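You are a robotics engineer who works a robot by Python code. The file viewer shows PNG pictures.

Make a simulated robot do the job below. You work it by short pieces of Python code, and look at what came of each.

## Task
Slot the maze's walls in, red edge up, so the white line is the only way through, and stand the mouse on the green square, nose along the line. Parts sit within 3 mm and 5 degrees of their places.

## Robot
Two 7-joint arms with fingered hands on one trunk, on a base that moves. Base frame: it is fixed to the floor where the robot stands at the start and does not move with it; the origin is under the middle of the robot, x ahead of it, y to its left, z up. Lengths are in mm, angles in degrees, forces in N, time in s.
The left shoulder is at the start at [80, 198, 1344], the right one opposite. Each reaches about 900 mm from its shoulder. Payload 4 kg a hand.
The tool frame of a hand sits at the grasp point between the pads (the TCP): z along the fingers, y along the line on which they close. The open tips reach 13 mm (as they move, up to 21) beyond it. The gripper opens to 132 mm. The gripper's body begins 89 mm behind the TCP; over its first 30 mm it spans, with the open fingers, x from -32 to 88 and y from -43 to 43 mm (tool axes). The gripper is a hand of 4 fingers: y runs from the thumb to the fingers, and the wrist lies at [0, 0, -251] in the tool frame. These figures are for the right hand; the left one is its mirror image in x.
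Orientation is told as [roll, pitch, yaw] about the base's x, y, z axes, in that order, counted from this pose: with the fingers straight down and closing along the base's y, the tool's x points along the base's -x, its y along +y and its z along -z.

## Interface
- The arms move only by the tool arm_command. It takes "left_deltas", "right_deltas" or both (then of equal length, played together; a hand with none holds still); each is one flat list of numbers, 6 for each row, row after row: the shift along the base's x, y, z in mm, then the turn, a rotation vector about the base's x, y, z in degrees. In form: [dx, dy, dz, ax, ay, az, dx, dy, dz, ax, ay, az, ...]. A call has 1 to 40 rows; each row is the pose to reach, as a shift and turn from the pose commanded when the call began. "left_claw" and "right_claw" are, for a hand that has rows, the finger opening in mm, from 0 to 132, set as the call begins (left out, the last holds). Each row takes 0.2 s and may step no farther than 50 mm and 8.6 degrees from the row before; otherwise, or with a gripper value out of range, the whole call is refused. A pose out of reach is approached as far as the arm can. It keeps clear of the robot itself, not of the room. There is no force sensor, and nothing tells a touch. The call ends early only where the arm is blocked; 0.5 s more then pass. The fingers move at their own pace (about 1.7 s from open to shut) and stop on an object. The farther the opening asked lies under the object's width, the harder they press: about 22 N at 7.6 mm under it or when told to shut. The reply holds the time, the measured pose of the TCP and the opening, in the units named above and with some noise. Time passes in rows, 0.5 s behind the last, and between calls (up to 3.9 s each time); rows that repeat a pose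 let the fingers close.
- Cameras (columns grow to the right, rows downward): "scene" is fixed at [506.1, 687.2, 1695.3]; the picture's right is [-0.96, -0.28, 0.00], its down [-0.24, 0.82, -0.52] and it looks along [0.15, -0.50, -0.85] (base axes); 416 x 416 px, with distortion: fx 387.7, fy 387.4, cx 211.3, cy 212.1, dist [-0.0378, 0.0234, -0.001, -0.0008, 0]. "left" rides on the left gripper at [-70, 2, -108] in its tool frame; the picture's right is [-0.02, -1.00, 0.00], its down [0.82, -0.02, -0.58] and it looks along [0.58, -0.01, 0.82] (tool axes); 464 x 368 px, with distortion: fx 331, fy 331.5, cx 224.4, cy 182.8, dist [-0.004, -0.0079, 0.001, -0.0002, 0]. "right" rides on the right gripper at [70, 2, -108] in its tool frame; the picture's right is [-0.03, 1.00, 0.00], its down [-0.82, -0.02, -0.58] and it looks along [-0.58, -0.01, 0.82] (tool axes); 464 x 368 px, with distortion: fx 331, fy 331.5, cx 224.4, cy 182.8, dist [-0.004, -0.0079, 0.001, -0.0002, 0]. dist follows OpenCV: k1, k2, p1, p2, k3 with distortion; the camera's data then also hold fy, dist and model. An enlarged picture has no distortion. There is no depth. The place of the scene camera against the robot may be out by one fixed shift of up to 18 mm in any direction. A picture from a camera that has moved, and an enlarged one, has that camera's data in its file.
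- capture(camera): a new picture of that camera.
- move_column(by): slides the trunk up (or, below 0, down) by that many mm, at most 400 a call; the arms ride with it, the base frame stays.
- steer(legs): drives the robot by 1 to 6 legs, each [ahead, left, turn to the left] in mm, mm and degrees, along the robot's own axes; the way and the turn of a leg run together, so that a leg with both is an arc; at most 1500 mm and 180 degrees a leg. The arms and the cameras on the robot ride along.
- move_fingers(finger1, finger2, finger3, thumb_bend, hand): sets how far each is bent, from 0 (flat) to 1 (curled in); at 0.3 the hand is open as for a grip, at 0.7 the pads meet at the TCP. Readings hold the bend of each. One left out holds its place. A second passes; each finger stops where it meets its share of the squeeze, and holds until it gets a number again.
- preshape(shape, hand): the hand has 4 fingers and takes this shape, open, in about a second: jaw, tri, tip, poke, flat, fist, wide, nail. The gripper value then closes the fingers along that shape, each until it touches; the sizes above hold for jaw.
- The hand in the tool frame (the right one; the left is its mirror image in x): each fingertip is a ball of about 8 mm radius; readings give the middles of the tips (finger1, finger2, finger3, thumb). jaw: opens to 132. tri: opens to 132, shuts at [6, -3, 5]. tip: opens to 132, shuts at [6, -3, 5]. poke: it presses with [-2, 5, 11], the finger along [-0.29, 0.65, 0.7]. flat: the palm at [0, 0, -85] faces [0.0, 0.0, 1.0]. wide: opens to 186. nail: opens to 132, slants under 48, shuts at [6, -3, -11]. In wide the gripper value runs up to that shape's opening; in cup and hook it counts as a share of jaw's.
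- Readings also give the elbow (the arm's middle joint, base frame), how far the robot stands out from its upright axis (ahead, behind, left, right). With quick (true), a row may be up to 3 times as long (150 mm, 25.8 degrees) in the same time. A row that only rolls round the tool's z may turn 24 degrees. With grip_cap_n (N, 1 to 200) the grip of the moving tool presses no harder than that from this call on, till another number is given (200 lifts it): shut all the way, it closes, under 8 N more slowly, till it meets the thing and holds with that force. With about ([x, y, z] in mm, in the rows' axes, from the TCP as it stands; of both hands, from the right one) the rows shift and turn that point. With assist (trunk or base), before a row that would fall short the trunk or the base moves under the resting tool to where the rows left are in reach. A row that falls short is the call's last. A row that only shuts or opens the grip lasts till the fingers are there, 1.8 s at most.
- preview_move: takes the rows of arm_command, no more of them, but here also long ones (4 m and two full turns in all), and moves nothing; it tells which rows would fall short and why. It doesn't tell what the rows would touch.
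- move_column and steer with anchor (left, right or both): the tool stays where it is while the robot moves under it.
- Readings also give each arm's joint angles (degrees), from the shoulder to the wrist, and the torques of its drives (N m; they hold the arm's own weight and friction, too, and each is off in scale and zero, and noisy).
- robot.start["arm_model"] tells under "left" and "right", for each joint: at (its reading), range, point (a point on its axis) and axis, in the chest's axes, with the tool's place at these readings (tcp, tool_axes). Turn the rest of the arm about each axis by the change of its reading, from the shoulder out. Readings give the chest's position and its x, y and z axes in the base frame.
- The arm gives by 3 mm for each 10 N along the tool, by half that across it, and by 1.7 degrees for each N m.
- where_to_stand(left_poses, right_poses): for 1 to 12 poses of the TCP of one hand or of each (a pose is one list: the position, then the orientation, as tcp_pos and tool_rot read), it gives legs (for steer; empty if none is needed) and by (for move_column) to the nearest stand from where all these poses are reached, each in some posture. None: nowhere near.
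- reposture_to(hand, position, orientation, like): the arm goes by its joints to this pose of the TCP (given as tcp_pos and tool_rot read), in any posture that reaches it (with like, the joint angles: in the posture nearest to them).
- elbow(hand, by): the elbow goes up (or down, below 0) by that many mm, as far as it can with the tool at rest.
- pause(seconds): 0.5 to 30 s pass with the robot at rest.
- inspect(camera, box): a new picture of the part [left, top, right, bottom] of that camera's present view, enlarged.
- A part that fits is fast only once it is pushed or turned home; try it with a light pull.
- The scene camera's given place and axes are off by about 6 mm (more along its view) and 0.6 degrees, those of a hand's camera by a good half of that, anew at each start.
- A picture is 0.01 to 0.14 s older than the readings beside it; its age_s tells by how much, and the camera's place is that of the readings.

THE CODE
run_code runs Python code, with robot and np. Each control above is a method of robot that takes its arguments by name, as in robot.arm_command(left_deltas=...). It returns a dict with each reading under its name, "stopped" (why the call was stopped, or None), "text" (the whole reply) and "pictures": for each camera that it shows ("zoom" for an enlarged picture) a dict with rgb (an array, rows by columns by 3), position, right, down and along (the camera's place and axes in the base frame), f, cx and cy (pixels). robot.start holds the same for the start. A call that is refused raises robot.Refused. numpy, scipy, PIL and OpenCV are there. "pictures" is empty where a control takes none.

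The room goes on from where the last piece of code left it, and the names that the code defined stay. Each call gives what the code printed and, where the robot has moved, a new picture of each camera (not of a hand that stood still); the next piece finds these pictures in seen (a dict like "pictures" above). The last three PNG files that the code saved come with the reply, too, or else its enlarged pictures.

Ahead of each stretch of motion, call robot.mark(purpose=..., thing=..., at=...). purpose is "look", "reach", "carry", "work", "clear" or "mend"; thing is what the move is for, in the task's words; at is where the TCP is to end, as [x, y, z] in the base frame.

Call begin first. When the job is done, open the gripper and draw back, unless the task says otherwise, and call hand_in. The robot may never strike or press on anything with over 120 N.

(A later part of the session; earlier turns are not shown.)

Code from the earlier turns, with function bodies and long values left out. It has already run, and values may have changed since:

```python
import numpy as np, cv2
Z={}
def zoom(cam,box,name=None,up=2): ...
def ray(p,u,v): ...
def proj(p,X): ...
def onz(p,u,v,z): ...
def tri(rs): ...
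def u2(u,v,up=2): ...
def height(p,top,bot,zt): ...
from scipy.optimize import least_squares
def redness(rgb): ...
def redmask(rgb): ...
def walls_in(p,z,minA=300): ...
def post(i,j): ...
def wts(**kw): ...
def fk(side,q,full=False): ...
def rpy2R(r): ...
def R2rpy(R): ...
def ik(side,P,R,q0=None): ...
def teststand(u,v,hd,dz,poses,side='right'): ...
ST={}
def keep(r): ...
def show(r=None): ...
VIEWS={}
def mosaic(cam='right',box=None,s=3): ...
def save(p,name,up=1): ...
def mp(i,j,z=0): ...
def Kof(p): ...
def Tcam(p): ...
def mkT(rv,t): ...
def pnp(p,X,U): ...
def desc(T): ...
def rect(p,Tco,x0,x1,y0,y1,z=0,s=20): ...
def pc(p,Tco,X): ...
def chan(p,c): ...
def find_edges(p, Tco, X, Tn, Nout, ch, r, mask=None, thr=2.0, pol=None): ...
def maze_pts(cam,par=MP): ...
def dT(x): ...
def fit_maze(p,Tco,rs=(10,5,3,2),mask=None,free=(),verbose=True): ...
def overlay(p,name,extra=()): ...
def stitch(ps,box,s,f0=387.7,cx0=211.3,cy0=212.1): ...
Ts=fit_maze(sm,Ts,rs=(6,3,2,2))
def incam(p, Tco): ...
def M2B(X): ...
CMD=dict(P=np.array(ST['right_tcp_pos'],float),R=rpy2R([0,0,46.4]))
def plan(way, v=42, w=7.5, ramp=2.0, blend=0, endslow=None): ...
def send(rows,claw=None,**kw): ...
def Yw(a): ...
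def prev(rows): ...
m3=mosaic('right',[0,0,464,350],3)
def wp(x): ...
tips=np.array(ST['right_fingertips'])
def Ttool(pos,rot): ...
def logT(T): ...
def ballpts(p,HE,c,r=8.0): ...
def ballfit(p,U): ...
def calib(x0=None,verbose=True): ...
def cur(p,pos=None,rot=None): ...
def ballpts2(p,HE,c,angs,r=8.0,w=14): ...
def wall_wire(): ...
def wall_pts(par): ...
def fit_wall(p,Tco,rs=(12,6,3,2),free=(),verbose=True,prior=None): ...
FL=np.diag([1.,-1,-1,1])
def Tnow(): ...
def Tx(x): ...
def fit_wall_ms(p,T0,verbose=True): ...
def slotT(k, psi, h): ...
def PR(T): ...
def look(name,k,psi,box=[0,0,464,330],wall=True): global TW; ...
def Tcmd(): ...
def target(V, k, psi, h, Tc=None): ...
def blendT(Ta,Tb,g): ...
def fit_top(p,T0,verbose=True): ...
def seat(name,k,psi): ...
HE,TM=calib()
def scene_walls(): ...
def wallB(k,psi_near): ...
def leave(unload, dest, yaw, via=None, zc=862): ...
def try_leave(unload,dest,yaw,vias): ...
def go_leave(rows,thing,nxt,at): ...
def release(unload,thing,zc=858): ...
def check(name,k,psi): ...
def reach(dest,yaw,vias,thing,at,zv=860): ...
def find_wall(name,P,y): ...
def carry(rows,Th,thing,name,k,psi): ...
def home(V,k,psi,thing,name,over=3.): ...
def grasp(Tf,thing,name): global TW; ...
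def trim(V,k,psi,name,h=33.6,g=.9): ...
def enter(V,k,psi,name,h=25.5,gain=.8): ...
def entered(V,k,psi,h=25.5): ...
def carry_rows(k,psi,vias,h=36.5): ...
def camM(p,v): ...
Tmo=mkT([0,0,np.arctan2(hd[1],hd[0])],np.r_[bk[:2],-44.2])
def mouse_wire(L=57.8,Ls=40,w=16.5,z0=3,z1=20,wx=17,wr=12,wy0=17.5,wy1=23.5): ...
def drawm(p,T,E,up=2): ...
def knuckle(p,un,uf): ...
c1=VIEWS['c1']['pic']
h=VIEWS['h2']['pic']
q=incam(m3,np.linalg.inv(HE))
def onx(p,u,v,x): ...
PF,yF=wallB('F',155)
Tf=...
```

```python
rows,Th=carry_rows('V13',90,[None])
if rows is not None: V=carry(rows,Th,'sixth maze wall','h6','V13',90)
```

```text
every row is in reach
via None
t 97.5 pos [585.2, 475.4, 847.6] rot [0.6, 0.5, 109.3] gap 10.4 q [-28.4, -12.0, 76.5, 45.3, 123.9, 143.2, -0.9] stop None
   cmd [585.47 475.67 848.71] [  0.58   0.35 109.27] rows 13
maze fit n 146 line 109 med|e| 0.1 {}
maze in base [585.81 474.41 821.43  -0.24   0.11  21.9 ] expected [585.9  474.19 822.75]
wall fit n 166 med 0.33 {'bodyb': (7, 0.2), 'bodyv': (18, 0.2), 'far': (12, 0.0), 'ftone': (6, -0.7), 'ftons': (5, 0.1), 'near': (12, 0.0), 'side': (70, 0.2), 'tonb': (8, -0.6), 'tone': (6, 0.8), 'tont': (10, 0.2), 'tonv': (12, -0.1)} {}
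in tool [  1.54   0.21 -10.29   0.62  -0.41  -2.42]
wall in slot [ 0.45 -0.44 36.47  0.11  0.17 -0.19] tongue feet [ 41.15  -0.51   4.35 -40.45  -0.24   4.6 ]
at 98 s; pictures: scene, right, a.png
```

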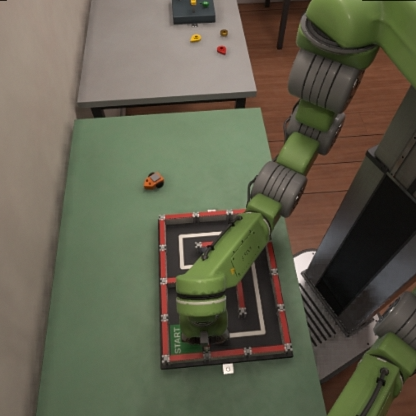

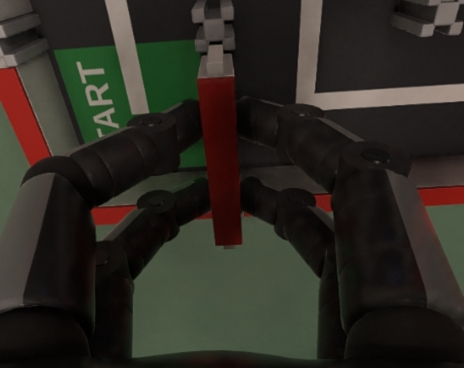

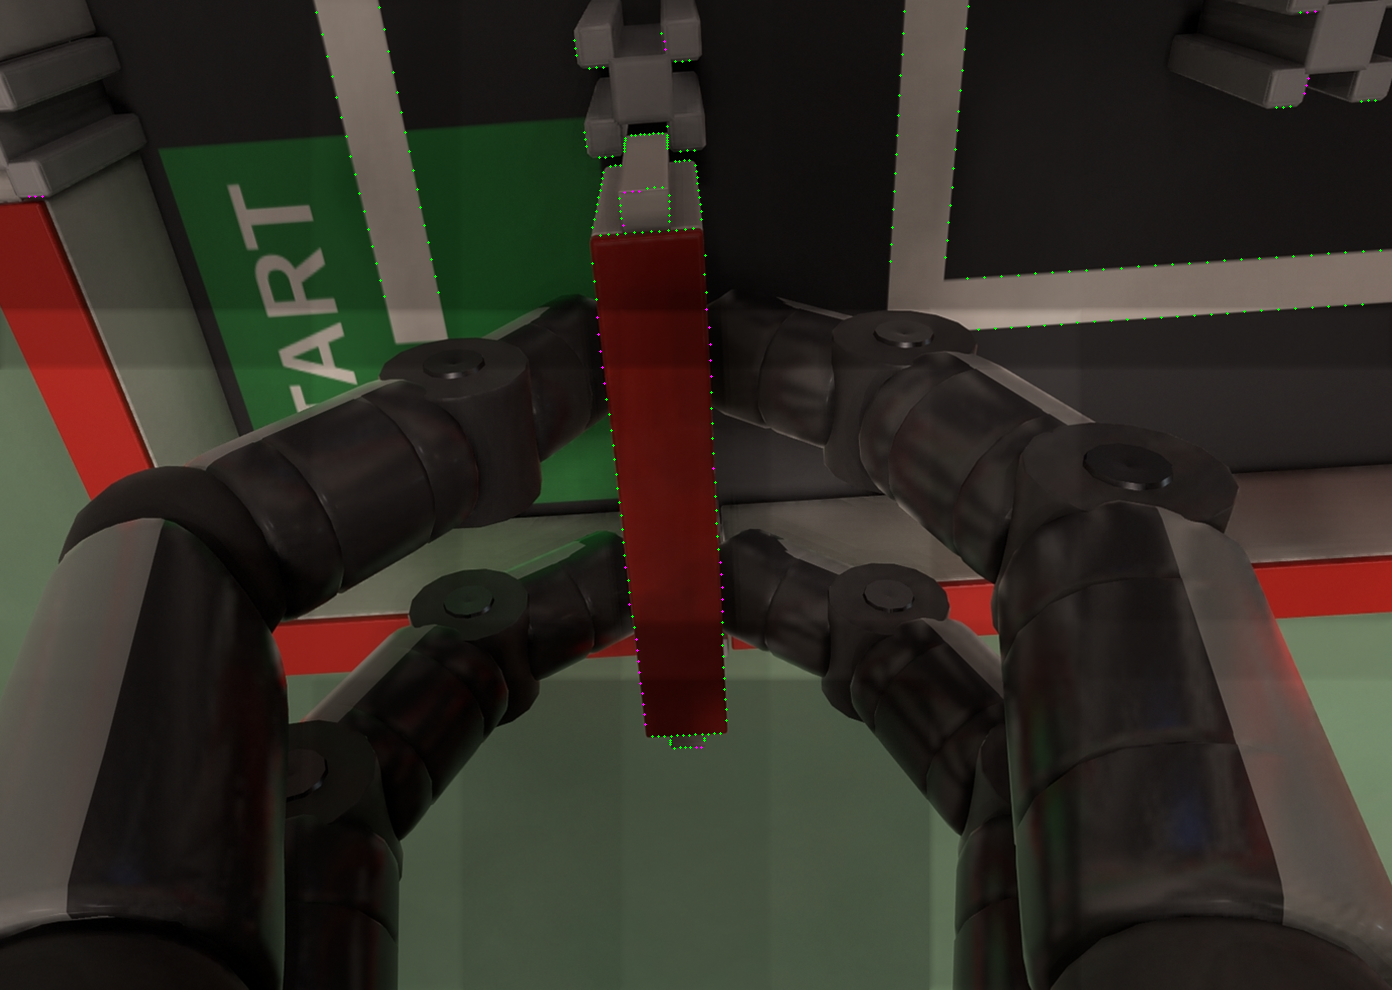

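```python
V=enter(V,'V13',90,'e6',gain=.5)
if entered(V,'V13',90): V=home(V,'V13',90,'sixth maze wall','s6')
```

```text
t 98.9 pos [584.7, 476.6, 836.9] rot [0.6, 0.5, 109.3] gap 10.4 q [-28.5, -11.4, 73.8, 46.4, 125.5, 141.1, 0.8] stop None
   cmd [585.58 475.94 837.74] [  0.64   0.44 109.36] rows 5
dtorque [-0.66  0.79  0.19  0.17  0.24 -0.02  0.06]
maze fit n 139 line 105 med|e| 0.12 {}
slip in hand [ 0.04  0.01 -0.07 -0.    0.    0.05] wall in slot [-0.47  0.13 24.6   0.08  0.17 -0.15]
t 100.4 pos [584.9, 476.7, 812.0] rot [0.5, 0.4, 109.3] gap 10.4 q [-28.5, -10.9, 68.8, 48.7, 128.8, 136.7, 4.0] stop None
   cmd [585.61 475.65 810.14] [  0.64   0.44 109.36] rows 7
dtorque [ 0.7  -1.36 -1.96 -1.37 -0.25 -0.18  0.  ]
maze fit n 129 line 95 med|e| 0.21 {}
slip in hand [ 0.54 -0.03  0.66 -0.   -0.    0.12] wall in slot [-0.3  -0.24  0.7   0.2   0.33  0.14]
at 100 s; pictures: scene, right, a.png
```

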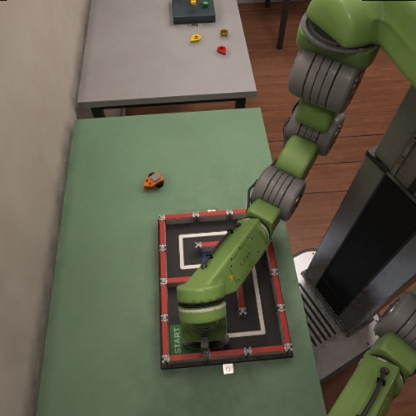

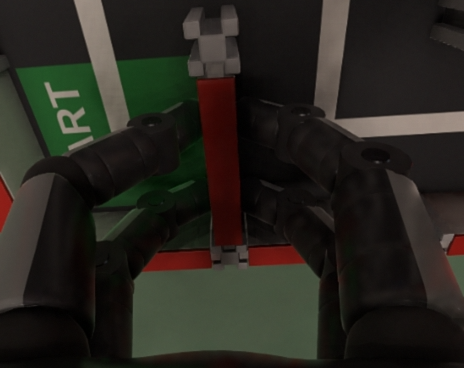

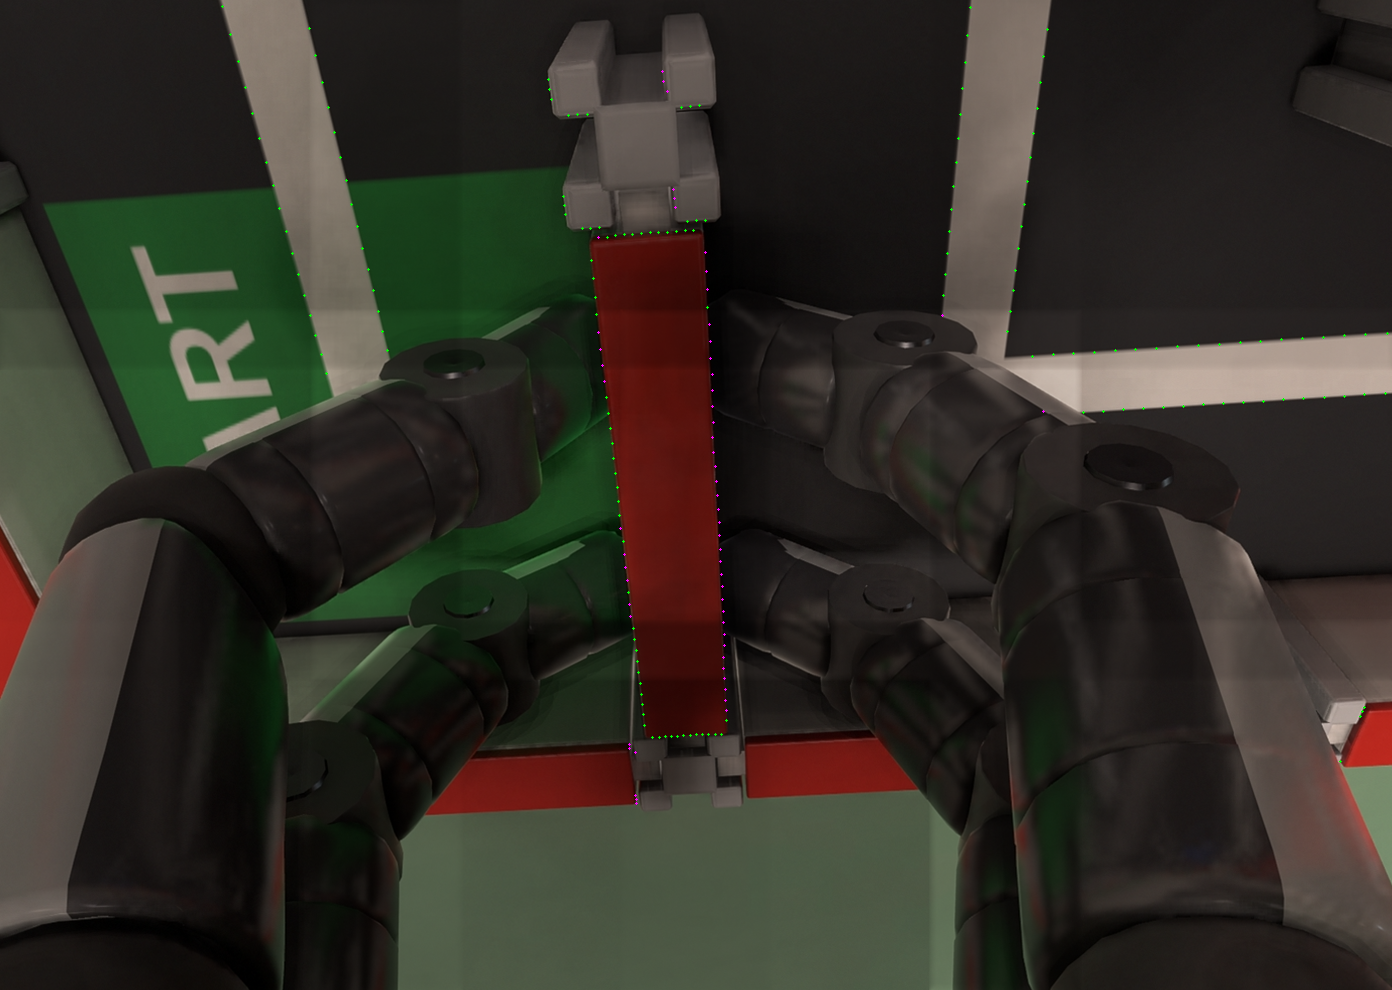

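```python
release(3,'sixth maze wall')
p=zoom('scene',[120,145,190,215],'z3b');print('mouse picture change',np.abs(p['rgb'].astype(float)-Z['z3']['rgb'])[150:280,130:270].mean())
GT=mkT([0,0,np.pi],[42.5,0,35.6])@FL     # tool in mouse frame
Tgoal=mkT([0,0,-np.pi/2],mp(.5,3.5,-32))@mkT([0,0,0],[-29,0,0])
Tg=TM@Tmo@GT;Tp=TM@Tgoal@GT
print(Tg[:3,3],R2rpy(Tg[:3,:3]),Tp[:3,3],R2rpy(Tp[:3,:3]))
yg=R2rpy(Tg[:3,:3])[2];yp=R2rpy(Tp[:3,:3])[2]
def longprev(way):
    rows=[np.r_[np.array(P)-CMD['P'],0,0,y-R2rpy(CMD['R'])[2]] for P,y in way]
    print(robot.preview_move(right_deltas=[float(x) for x in np.array(rows).round(2).ravel()])['text'])
up=lambda T,d:T[:3,3]+[0,0,d]
longprev([([780,280,858],80),(up(Tg,30),yg),(up(Tg,0),yg),(up(Tg,65),yg),([780,300,880],0),(up(Tp,50),yp),(up(Tp,0),yp)])
for ex_ in(3,6,10):longprev([([780,280,858],80),(up(Tg,30),yg),(up(Tg,0),yg),(up(Tg,65),yg),([780,300,880],0),(up(Tp,50),yp),(up(Tp,0),yp),(up(Tp,0),yp-ex_)])
```

```text
t 101.8 pos [584.9, 476.0, 857.3] rot [0.5, 0.4, 109.3] gap 31.3 q [-28.5, -11.8, 77.6, 45.1, 122.4, 145.1, -2.3] stop None
   cmd [585.61 475.65 858.  ] [  0.64   0.44 109.36] rows 5
mouse picture change 0.9584798534798534
[871.08 107.79 814.15] [ 0.   0.  56.2] [632.7  478.37 826.35] [  0.    0.  -68.2]
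every row is in reach
right fingertips at the last pose, as now bent (base frame): [[647.0, 504.0, 822.0], [660.0, 471.0, 821.0], [617.0, 454.0, 821.0], [604.0, 487.0, 821.0]]
every row is in reach
right fingertips at the last pose, as now bent (base frame): [[648.0, 504.0, 822.0], [660.0, 470.0, 821.0], [616.0, 455.0, 821.0], [604.0, 489.0, 821.0]]
every row is in reach
right fingertips at the last pose, as now bent (base frame): [[649.0, 503.0, 822.0], [659.0, 468.0, 821.0], [615.0, 456.0, 821.0], [605.0, 490.0, 821.0]]
every row is in reach
right fingertips at the last pose, as now bent (base frame): [[651.0, 502.0, 822.0], [658.0, 466.0, 821.0], [613.0, 457.0, 821.0], [606.0, 492.0, 821.0]]
at 102 s; pictures: scene, right, z3b.png
```

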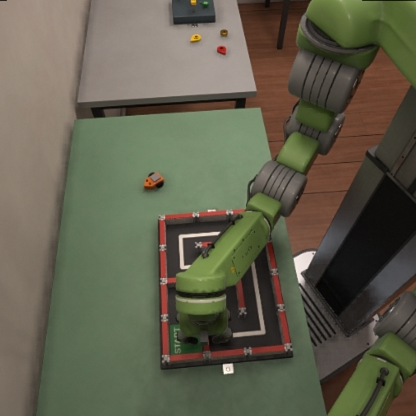

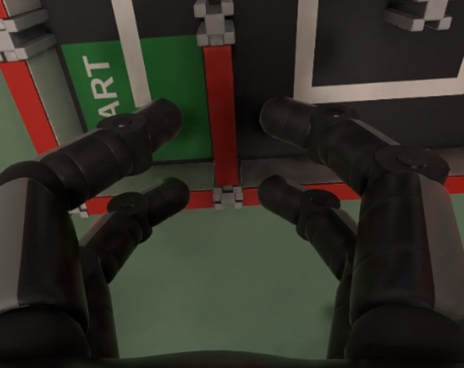

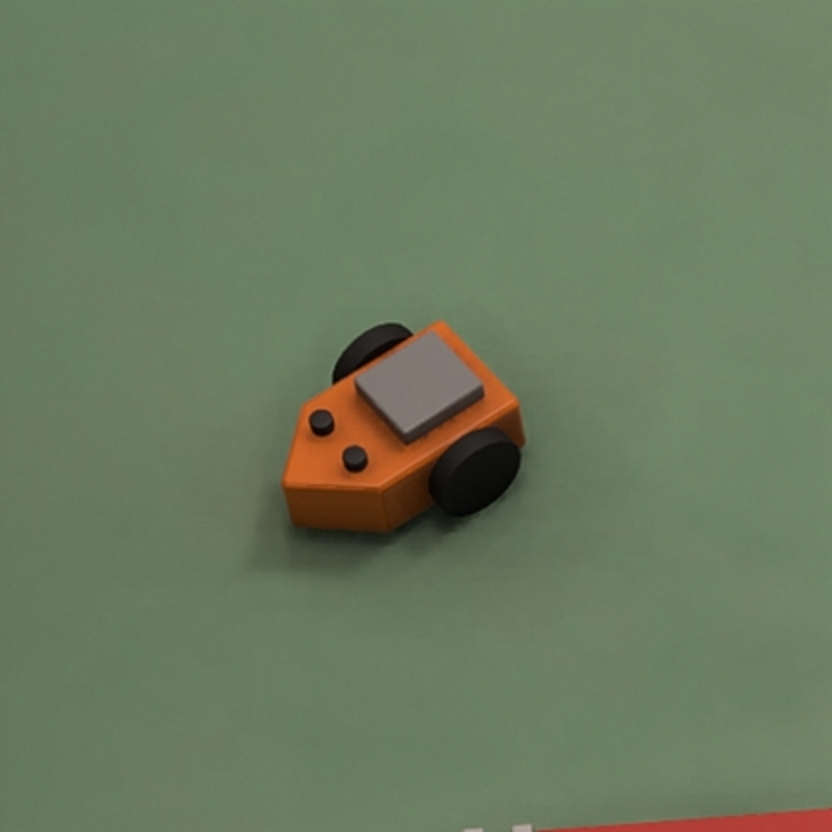

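```python
for via in([790,300],[810,320]):
    rows=plan([(np.r_[via,860],Yw(80)),(up(Tg,42),Yw(yg)),(up(Tg,13),Yw(yg))],blend=60,ramp=2.2,endslow=3)
    if prev(rows):break
print(rows[:,:3]+CMD['P'])
robot.mark(purpose='reach',thing='the mouse',at=Tg[:3,3].round(1).tolist())
send(rows,claw=38)
mm=mosaic('right',[110,0,340,260],3);VIEWS['mm']=dict(pic=mm,pos=ST['right_tcp_pos'],rot=ST['right_tool_rot'],cmd=Tcmd())
def mouse_wire2():
    E=mouse_wire(L=58,Ls=40,w=17,z0=4,z1=22)
    c=np.array([[5,11],[29,11],[29,-11],[5,-11],[5,11]]);E+=[np.c_[c,np.full(5,28)],np.c_[c,np.full(5,22)]];return E
Tcmo=np.linalg.inv(Tnow()@HE)@TM@Tmo
save(drawm(incam(mm,Tcmo),np.eye(4),mouse_wire2(),up=2),'a');save(mm,'b',2)
```

```text
every row is in reach
[[595.07 467.52 858.09]
 [618.05 447.78 858.32]
 [647.78 422.23 858.61]
 [677.51 396.68 858.9 ]
 [707.24 371.12 859.19]
 [736.97 345.57 859.48]
 [765.57 318.8  859.68]
 [789.91 288.13 859.55]
 [809.16 254.02 859.07]
 [824.59 218.   858.36]
 [839.83 181.88 857.63]
 [855.06 145.77 856.91]
 [868.04 114.99 853.33]
 [871.08 107.79 834.99]
 [871.08 107.79 827.15]]
t 105.2 pos [870.8, 107.8, 825.0] rot [0.1, 0.1, 56.2] gap 38.8 q [39.7, -20.6, 76.6, 52.5, 126.7, 139.2, -13.0] stop None
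   cmd [871.08 107.79 827.15] [ 0.   0.  56.2] rows 15
at 105 s; pictures: scene, right, a.png, b.png
```

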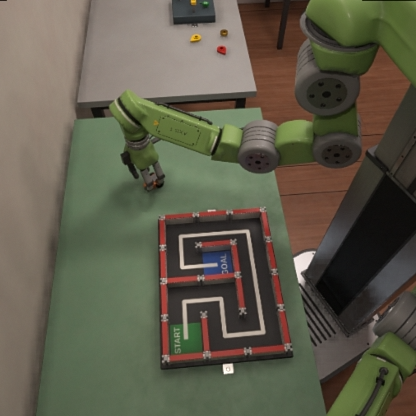

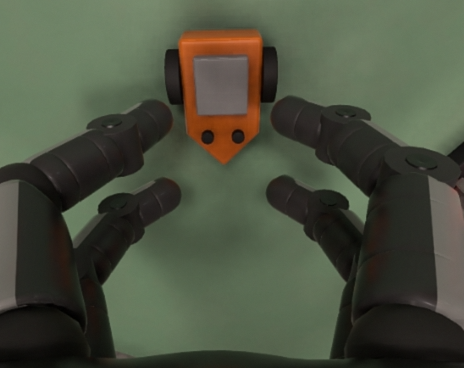

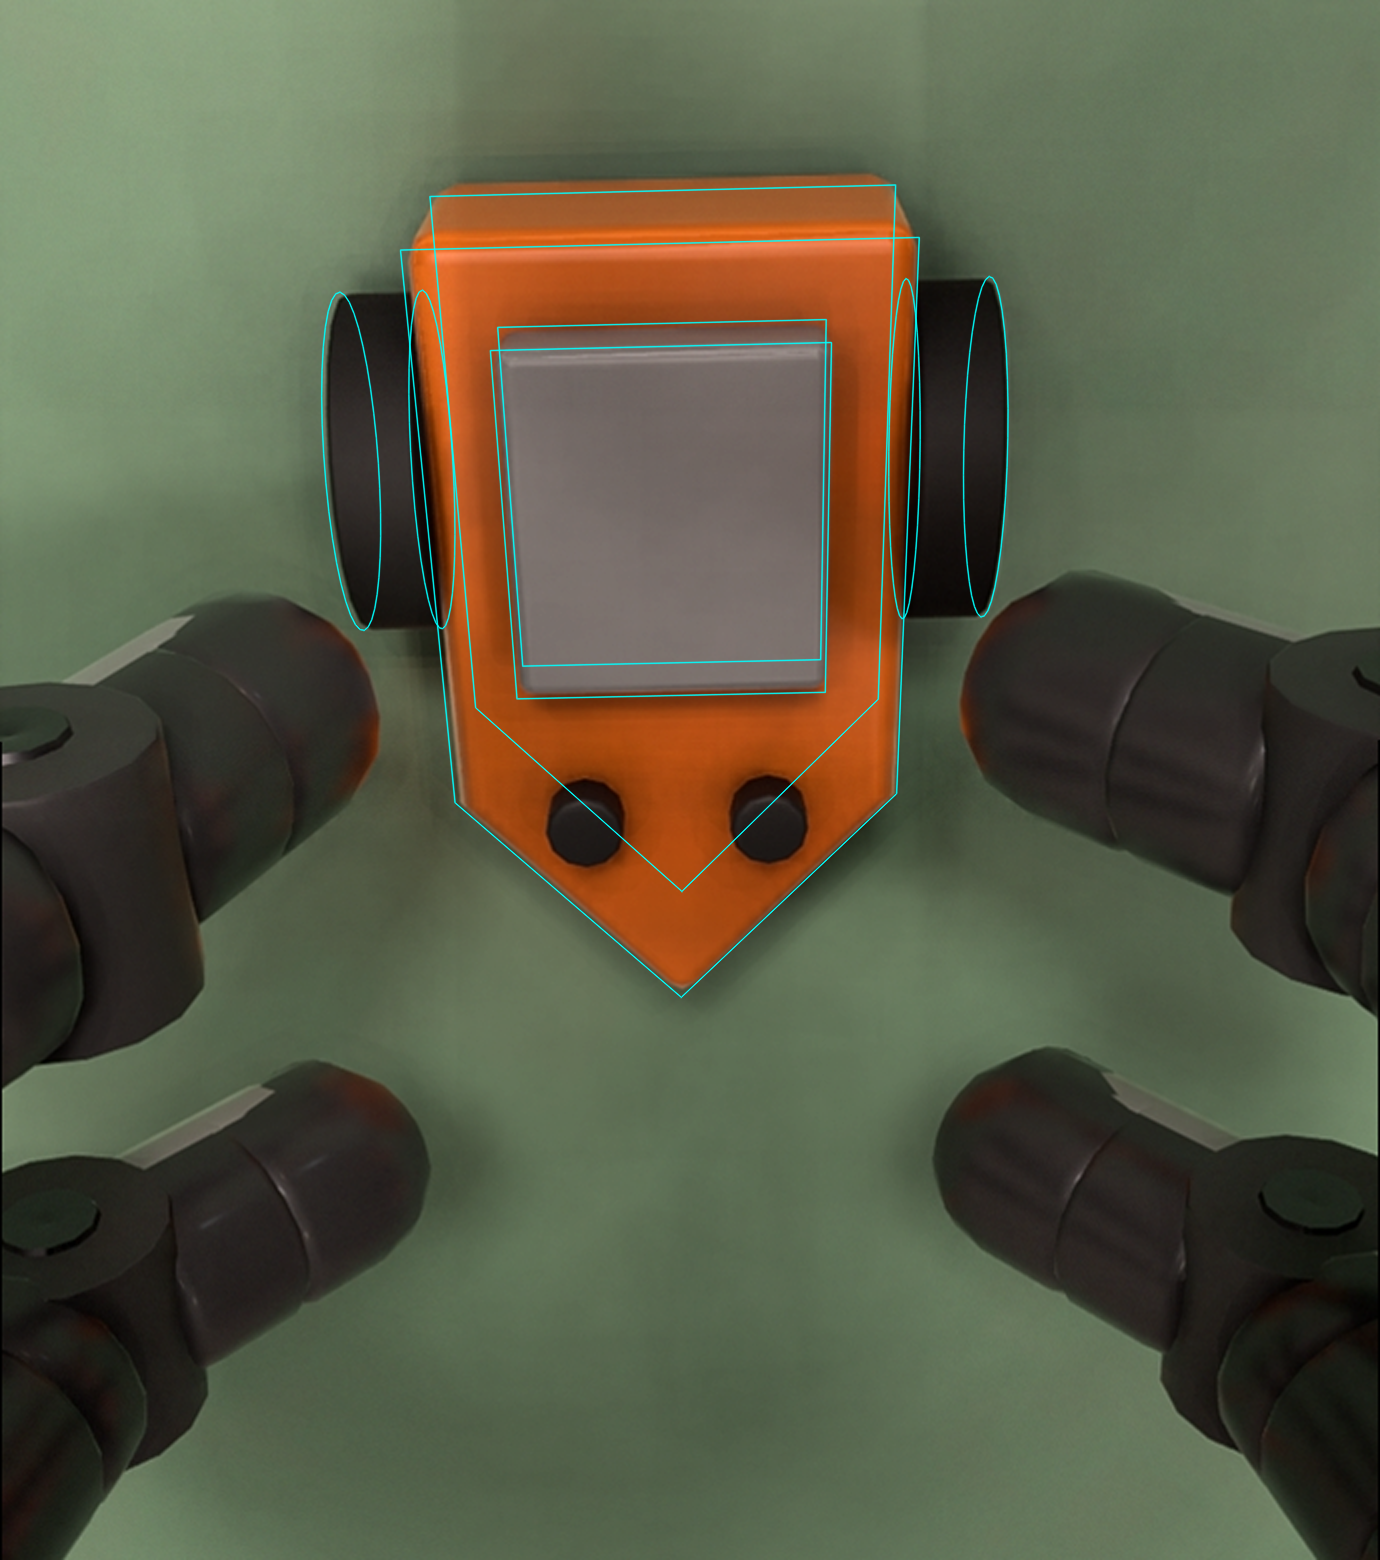

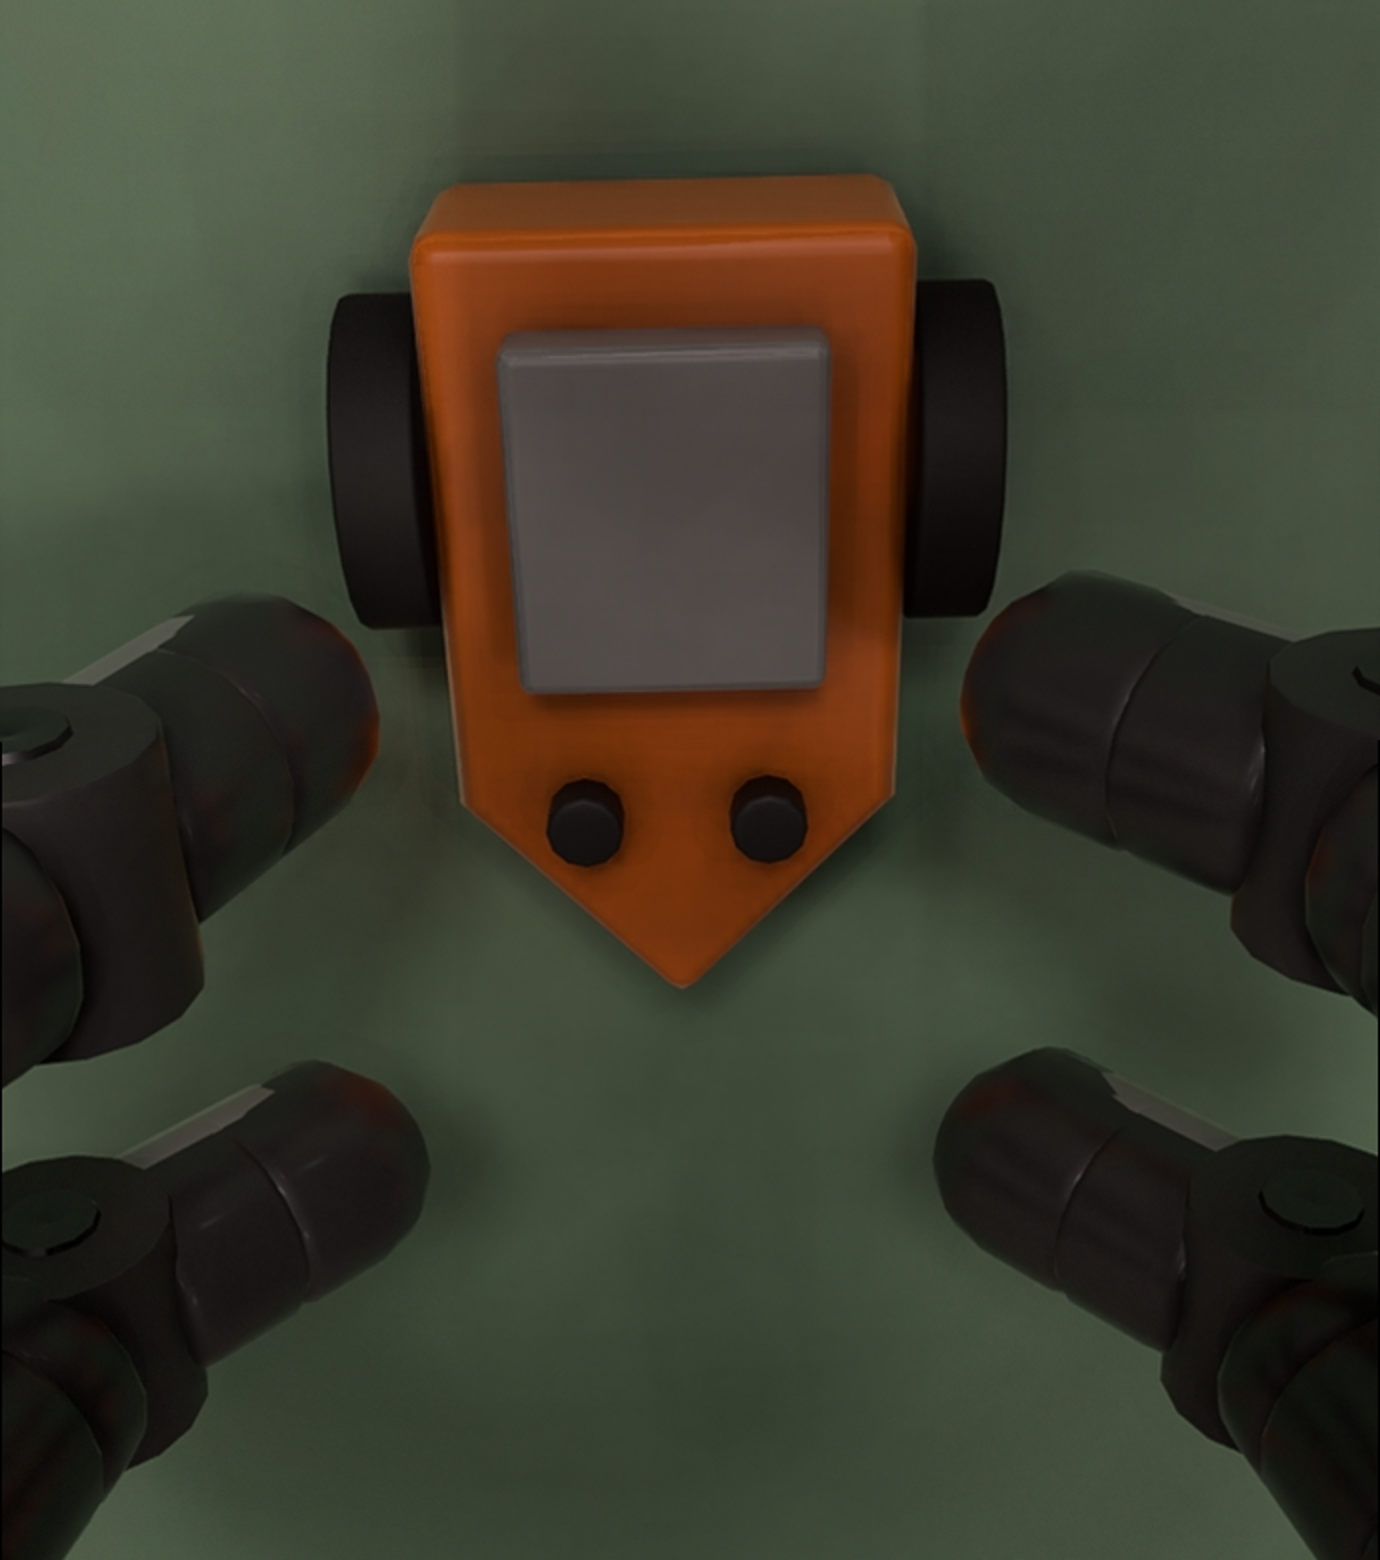

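```python
MOP=dict(w=16.9,xb=-1.,cw=11.,cf=29.,cb=5.,n0=40.,n1=58.,wy=23.5)
def mouse_pts(par):
    w,xb,cw,cf,cb,n0,n1,wy=[par[k] for k in('w','xb','cw','cf','cb','n0','n1','wy')]
    X=[];Tn=[];N=[];ch=[];pol=[];tag=[]
    def add(a,b,n,c,k,name):
        a=np.array(a,float);b=np.array(b,float)
        for s in np.linspace(0,1,k):X.append(a+(b-a)*s);Tn.append((b-a)/np.linalg.norm(b-a));N.append(n);ch.append(c);pol.append(1);tag.append(name)
    for sy in(1,-1):
        add([2,sy*w,21.2],[38,sy*w,21.2],[0,sy,0],'r',20,'side')
        A=np.array([n0,sy*w,21.7]);B=np.array([n1,0,21.7]);add(A+.1*(B-A),A+.88*(B-A),[.7,sy*.7,0],'r',14,'nose')
        add([7,sy*cw,27.6],[27,sy*cw,27.6],[0,-sy,0],'r',14,'chips')
        add([13,sy*wy,23.3],[19,sy*wy,23.7],[0,-sy,0],'l',6,'wheel')
    add([cf,-9,27.9],[cf,9,27.9],[-1,0,0],'r',14,'chipf');add([cb,-9,22],[cb,9,22],[1,0,0],'r',14,'chipb')
    add([xb,-14,4.5],[xb,14,4.5],[-1,0,0],'r',16,'back')
    return np.array(X),np.array(Tn),np.array(N,float),ch,pol,np.array(tag)
def fit_mouse(p,T0,rs=(14,8,4,2.5),free=(),pw=(.02,.02,.02,.02,.02,.02),skip=(),verbose=True):
    par=dict(MOP);y=np.zeros(6);C=mkT([0,0,0],[24,0,24]);mk=lambda y:T0@C@dT(y)@np.linalg.inv(C)
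    for r in rs:
        X,Tn,N,ch,pol,tag=mouse_pts(par);U,n,ok=find_edges(p,mk(y),X,Tn,N,ch,r,thr=1.5,pol=pol);ok&=~np.isin(tag,skip)
        def f(d):
            Xx=X if not free else mouse_pts({**par,**{k:par[k]+v for k,v in zip(free,d[6:])}})[0]
            return np.r_[((pc(p,mk(y+d[:6]),Xx[ok])-U[ok])*n[ok]).sum(1),(y+d[:6])*pw]
        s=least_squares(f,np.zeros(6+len(free)),loss='soft_l1' if r>5 else 'cauchy',f_scale=max(.6,r/4));y=y+s.x[:6]
        for k,v in zip(free,s.x[6:]):par[k]+=v
    e=s.fun[:-6]
    if verbose: print('mouse fit n',ok.sum(),'med',np.median(np.abs(e)).round(2),{str(t):(int((tag[ok]==t).sum()),float(np.median(e[tag[ok]==t]).round(1))) for t in np.unique(tag[ok])},{k:round(par[k],2) for k in free},'d',y)
    p['_dbg']=p.get('_dbg',[])+[(U[ok],e)]
    return mk(y),par
T_,par=fit_mouse(mm,Tcmo,free=('w','xb','cw','cb','n0','n1'),pw=(.02,.02,.02,30,30,.02))
print('tool in mouse',desc(np.linalg.inv(HE@T_)@FL))
T2_,par2=fit_mouse(mm,Tcmo,free=('w','xb','wy','cb','n0','n1'),pw=(.02,.02,.02,30,30,.02))
print('tool in mouse',desc(np.linalg.inv(HE@T2_)@FL));print(ST['right_fingertips'])
```

```text
mouse fit n 152 med 0.12 {'back': (16, 0.0), 'chipb': (14, -0.0), 'chipf': (14, -0.0), 'chips': (28, -0.0), 'nose': (28, 0.0), 'side': (40, 0.0), 'wheel': (12, -0.0)} {'w': np.float64(17.14), 'xb': np.float64(-0.81), 'cw': np.float64(10.97), 'cb': np.float64(5.45), 'n0': np.float64(40.18), 'n1': np.float64(58.31)} d [ 0.03  0.13 -0.72  0.    0.   -0.03]
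tool in mouse [  42.32    0.12   47.18   -0.1    -0.1  -179.96]
mouse fit n 152 med 0.12 {'back': (16, 0.0), 'chipb': (14, -0.0), 'chipf': (14, -0.0), 'chips': (28, 0.0), 'nose': (28, 0.0), 'side': (40, 0.0), 'wheel': (12, -0.0)} {'w': np.float64(17.19), 'xb': np.float64(-0.91), 'wy': np.float64(23.57), 'cb': np.float64(5.37), 'n0': np.float64(40.2), 'n1': np.float64(58.39)} d [ 0.21  0.12 -1.13  0.    0.   -0.03]
tool in mouse [  42.15    0.13   47.58   -0.1    -0.1  -179.97]
[[18.6, 27.5, 5.0], [-18.4, 27.0, 5.5], [-18.1, -27.4, 5.1], [18.5, -26.5, 4.3]]
at 105 s; pictures: none, as the robot has not moved
```

```python
MOP.update({k:float(par[k]) for k in('w','xb','cw','cb','n0','n1')})
send([[0,0,-4.5,0,0,0],[0,0,-9.5,0,0,0],[0,0,-11.8,0,0,0]],claw=30)
def mlook(name,T0,**kw):
    m=mosaic('right',[110,0,340,240],3);T,_=fit_mouse(m,T0,**kw);VIEWS[name]=dict(pic=m,pos=ST['right_tcp_pos'],rot=ST['right_tool_rot'],cmd=Tcmd(),Tmo=T)
    print('tool in mouse',desc(np.linalg.inv(HE@T)@FL),'mouse in base',desc(Tnow()@HE@T),'\ntips',ST['right_fingertips'],'bend',ST['right_bend']);overlay(m,'a');return T
Tm=mlook('mm2',np.linalg.inv(HE)@np.linalg.inv(GT),pw=(.02,.02,.02,5,5,.02))
```

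```text
t 106.3 pos [869.7, 108.1, 816.7] rot [-0.2, 0.1, 56.3] gap 29.3 q [39.5, -20.7, 74.6, 53.7, 127.9, 137.3, -11.5] stop None
   cmd [871.08 107.79 815.35] [ 0.   0.  56.2] rows 3
mouse fit n 140 med 0.12 {'back': (16, 0.0), 'chipb': (14, -0.0), 'chipf': (14, -0.0), 'chips': (28, -0.0), 'nose': (28, -0.0), 'side': (28, -0.2), 'wheel': (12, 0.0)} {} d [ 0.15 -1.83 -2.49  0.25 -0.01 -0.18]
tool in mouse [  42.35    1.95   38.08    0.25   -0.01 -179.82] mouse in base [847.64  71.83 778.69   0.05   0.09  56.12] 
tips [[18.2, 19.7, 4.4], [-17.7, 21.8, 5.3], [-17.8, -21.6, 4.9], [18.1, -21.7, 5.5]] bend [0.63, 0.62, 0.62, 0.61]
at 106 s; pictures: scene, right, a.png
```

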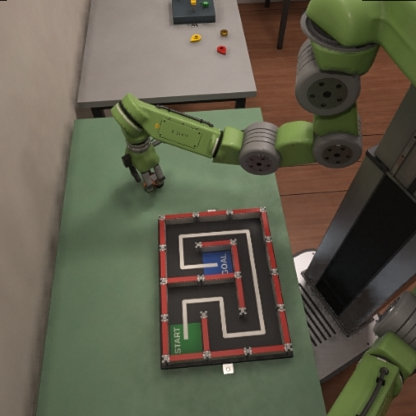

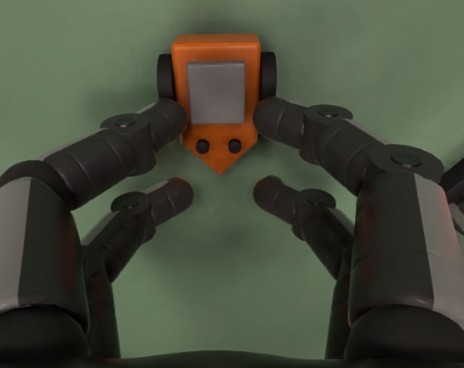

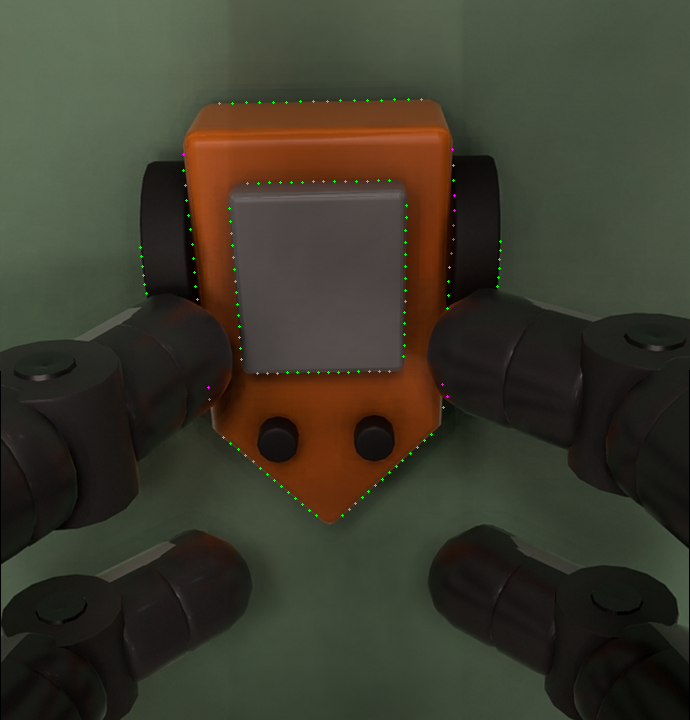

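```python
tq=np.array(ST['right_joint torques']);print(tq)
Rm=(Tnow()@HE@Tm)[:3,:3];d=Rm@np.array([0.1,-1.3,-2.4])
send([np.r_[d*.6,0,0,0],np.r_[d,0,0,0]]);print(np.array(ST['right_joint torques'])-tq)
Tm=mlook('mm3',np.linalg.inv(HE)@np.linalg.inv(GT),pw=(.02,.02,.02,5,5,.02))
```

```text
[-0.49  7.5  11.8   5.06 -0.07  0.18  0.08]
t 106.9 pos [872.4, 107.5, 816.8] rot [0.1, 0.2, 56.2] gap 29.7 q [39.5, -19.9, 74.4, 53.0, 127.8, 137.4, -11.5] stop None
   cmd [872.21 107.14 812.94] [ 0.   0.  56.2] rows 2
[ 0.72 -1.92 -1.71 -0.8   0.08 -0.14  0.  ]
mouse fit n 144 med 0.14 {'back': (16, 0.0), 'chipb': (14, -0.1), 'chipf': (14, -0.1), 'chips': (28, 0.0), 'nose': (28, 0.0), 'side': (32, -0.0), 'wheel': (12, 0.1)} {} d [-0.45  0.01 -2.28 -1.65  1.03 -0.15]
tool in mouse [  42.7    -0.37   38.21   -1.65    1.03 -179.86] mouse in base [848.65  71.04 779.52  -1.56   1.23  56.04] 
tips [[18.5, 24.6, 5.2], [-18.3, 23.4, 5.0], [-17.3, -22.9, 5.4], [18.6, -24.0, 5.9]] bend [0.61, 0.61, 0.61, 0.61]
at 107 s; pictures: scene, a.png
```

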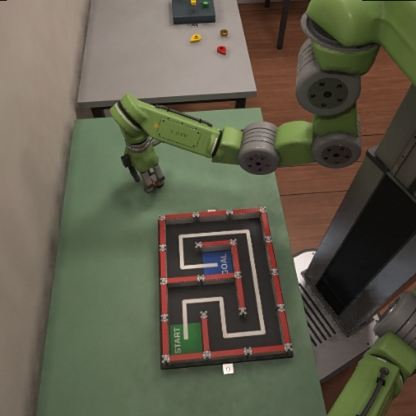

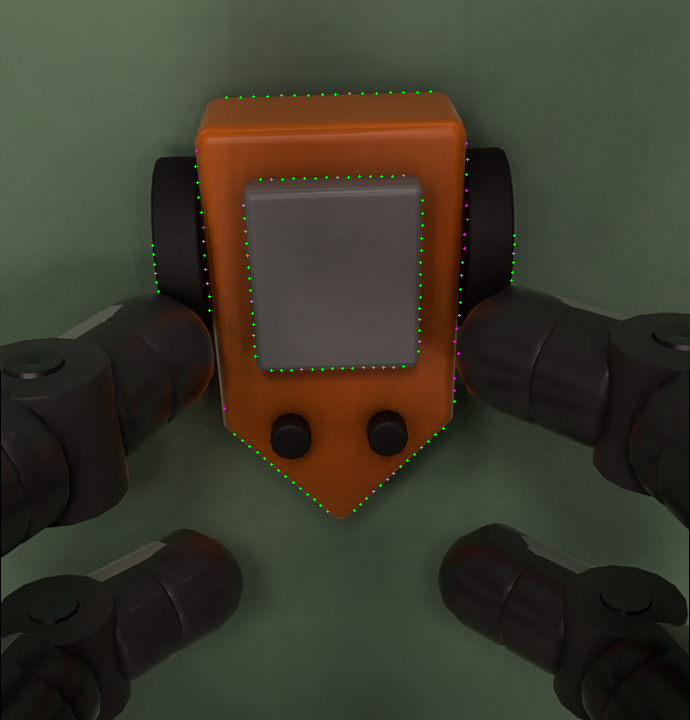

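```python
p=zoom('scene',[118,145,188,215],'z3c')
pm=incam(p,Ts@Tmo);im=drawm(pm,np.eye(4),[],up=4)[560:1260,560:1260]
save(im,'a',1.5)
T_,_=fit_mouse(VIEWS['mm3']['pic'],VIEWS['mm2']['Tmo'],skip=('side',),pw=(.02,.02,.02,5,5,.02));print('tool in mouse',desc(np.linalg.inv(HE@T_)@FL))
Tt=np.linalg.inv(HE@T_);tp=(Tt@np.c_[ST['right_fingertips'],np.ones(4)].T).T[:,:3];print(tp)
im=drawm(pm,np.eye(4),mouse_wire2()[2:],up=4)
for c in tp:
    u=(proj(pm,c)[0]+.5)*4-.5;r=8*p['f']/((c-pm['position'])@pm['along'])*4
    cv2.circle(im,(int(u[0]),int(u[1])),int(r),(255,255,0),1,cv2.LINE_AA)
save(im[560:1260,560:1260],'b',1.5)
```

```text
mouse fit n 112 med 0.12 {'back': (16, -0.0), 'chipb': (14, -0.1), 'chipf': (14, -0.1), 'chips': (28, 0.0), 'nose': (28, 0.0), 'wheel': (12, 0.1)} {} d [-0.6   1.84  0.2  -1.91  1.03  0.05]
tool in mouse [  42.7    -0.37   38.22   -1.66    1.03 -179.88]
[[ 24.23  24.33  33.4 ]
 [ 61.02  23.2   34.22]
 [ 60.15 -23.07  32.47]
 [ 24.27 -24.23  31.29]]
at 107 s; pictures: z3c.png, a.png, b.png
```

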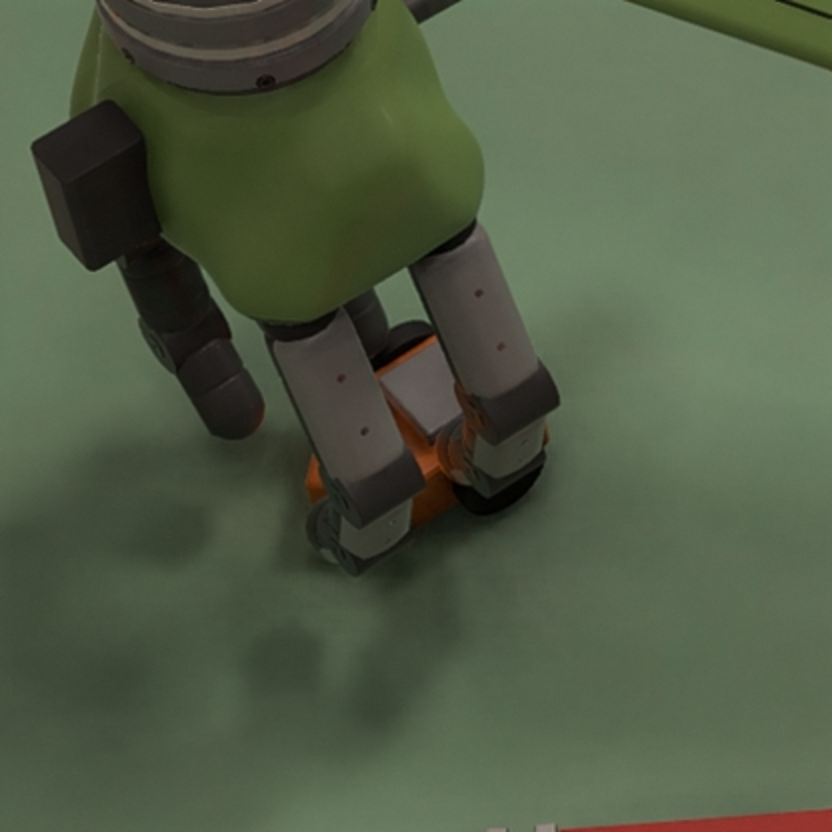

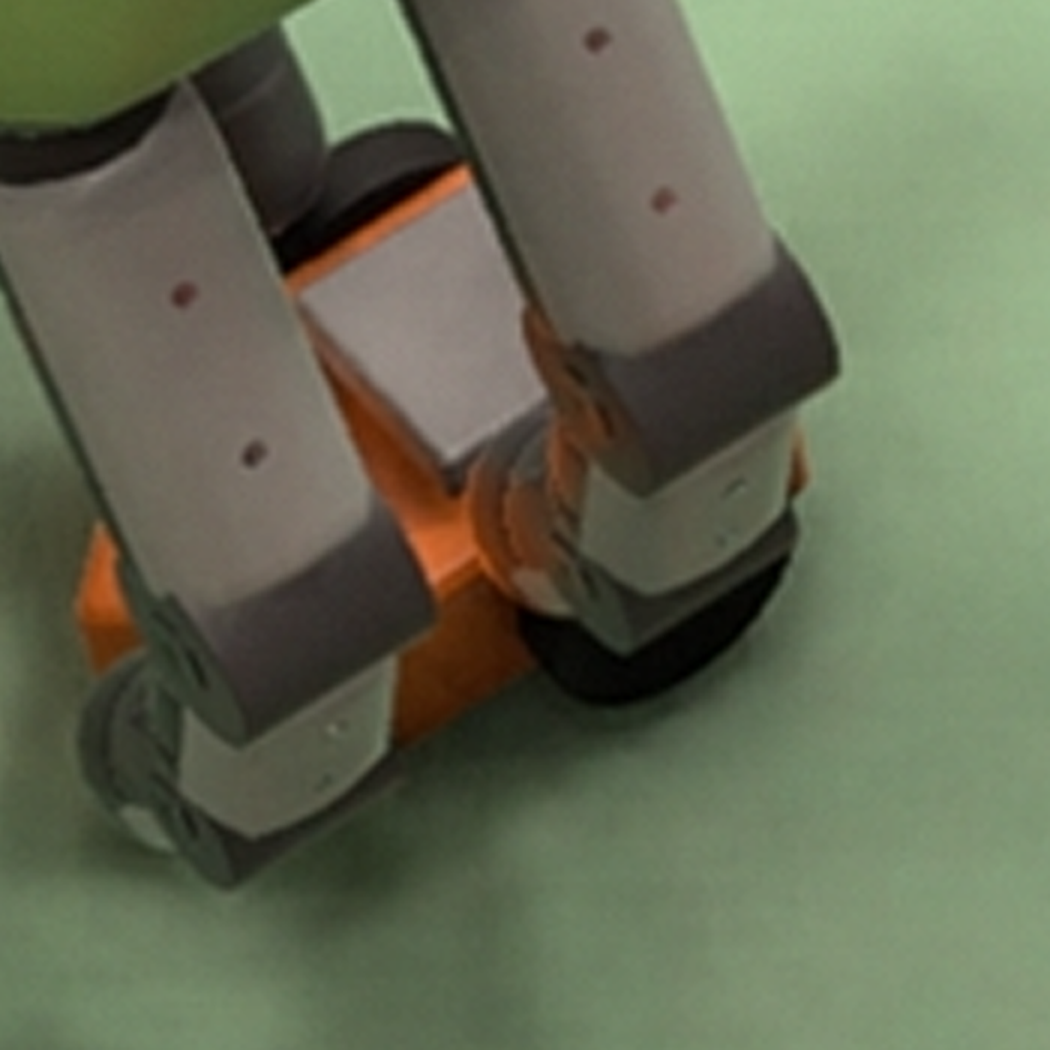

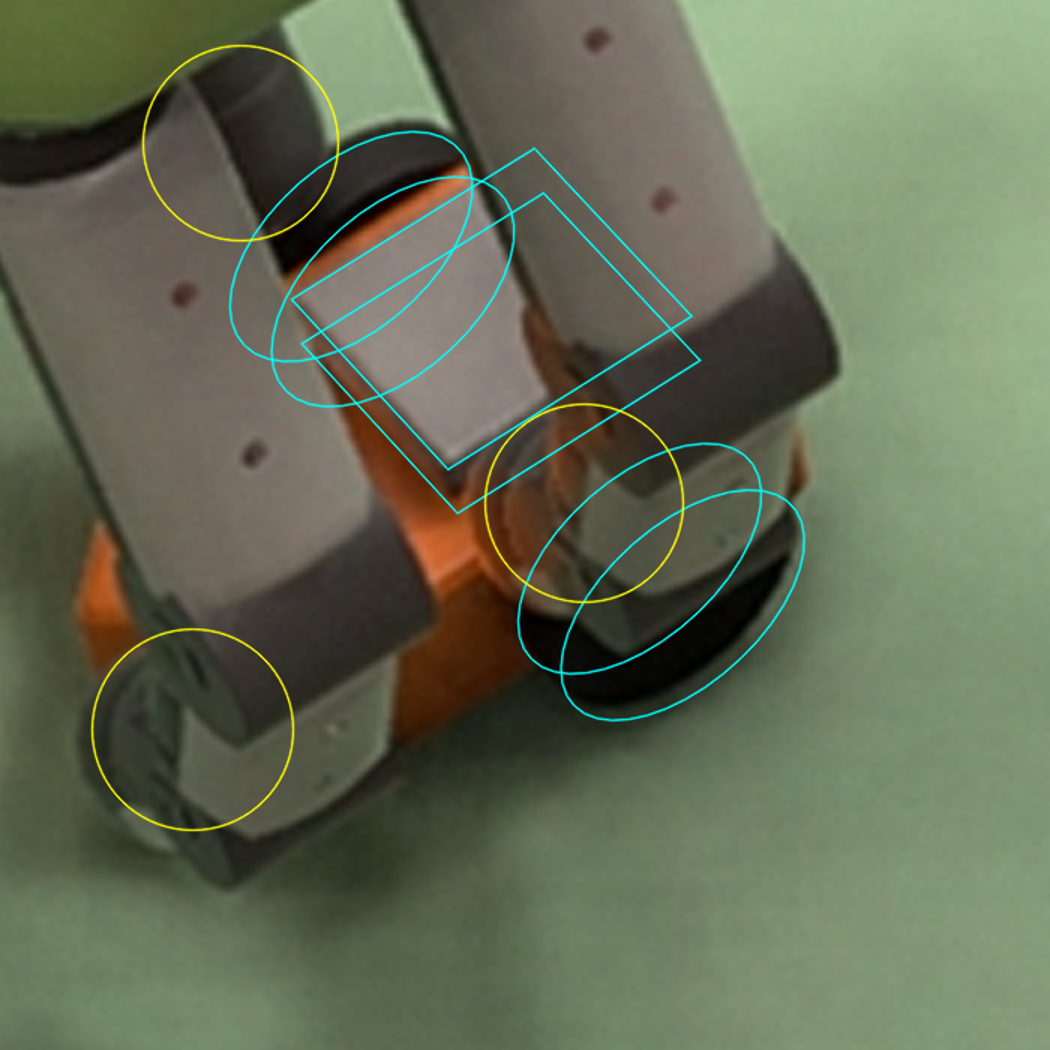

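```python
send([[0,0,1.5,0,0,0]]*4,claw=0,grip_cap_n=12);print(np.array(ST['right_joint torques'])-tq)
Tm=mlook('mm4',Tm,pw=(.02,.02,.02,3,3,.02))
```

```text
t 108.3 pos [871.9, 108.7, 816.1] rot [0.1, 0.1, 56.2] gap 15.0 q [39.4, -20.0, 74.2, 53.2, 128.0, 137.3, -11.4] stop None
   cmd [872.21 107.14 814.44] [ 0.   0.  56.2] rows 4
[ 0.92 -0.33 -0.5   0.61  0.03 -0.45  0.1 ]
mouse fit n 136 med 0.12 {'back': (16, 0.0), 'chipb': (14, 0.1), 'chipf': (14, 0.1), 'chips': (27, -0.1), 'nose': (28, -0.0), 'side': (25, -0.1), 'wheel': (12, 0.1)} {} d [-2.08  0.39  0.81  1.65 -1.12  2.88]
tool in mouse [ 44.98  -1.42  37.02   0.02  -0.04 177.27] mouse in base [847.38  70.92 779.12   0.13   0.05  58.93] 
tips [[17.7, 19.2, 5.7], [-17.8, 6.8, 5.6], [-17.8, -7.4, 6.6], [17.1, -20.4, 6.3]] bend [0.64, 0.7, 0.7, 0.63]
at 108 s; pictures: scene, right, a.png
```

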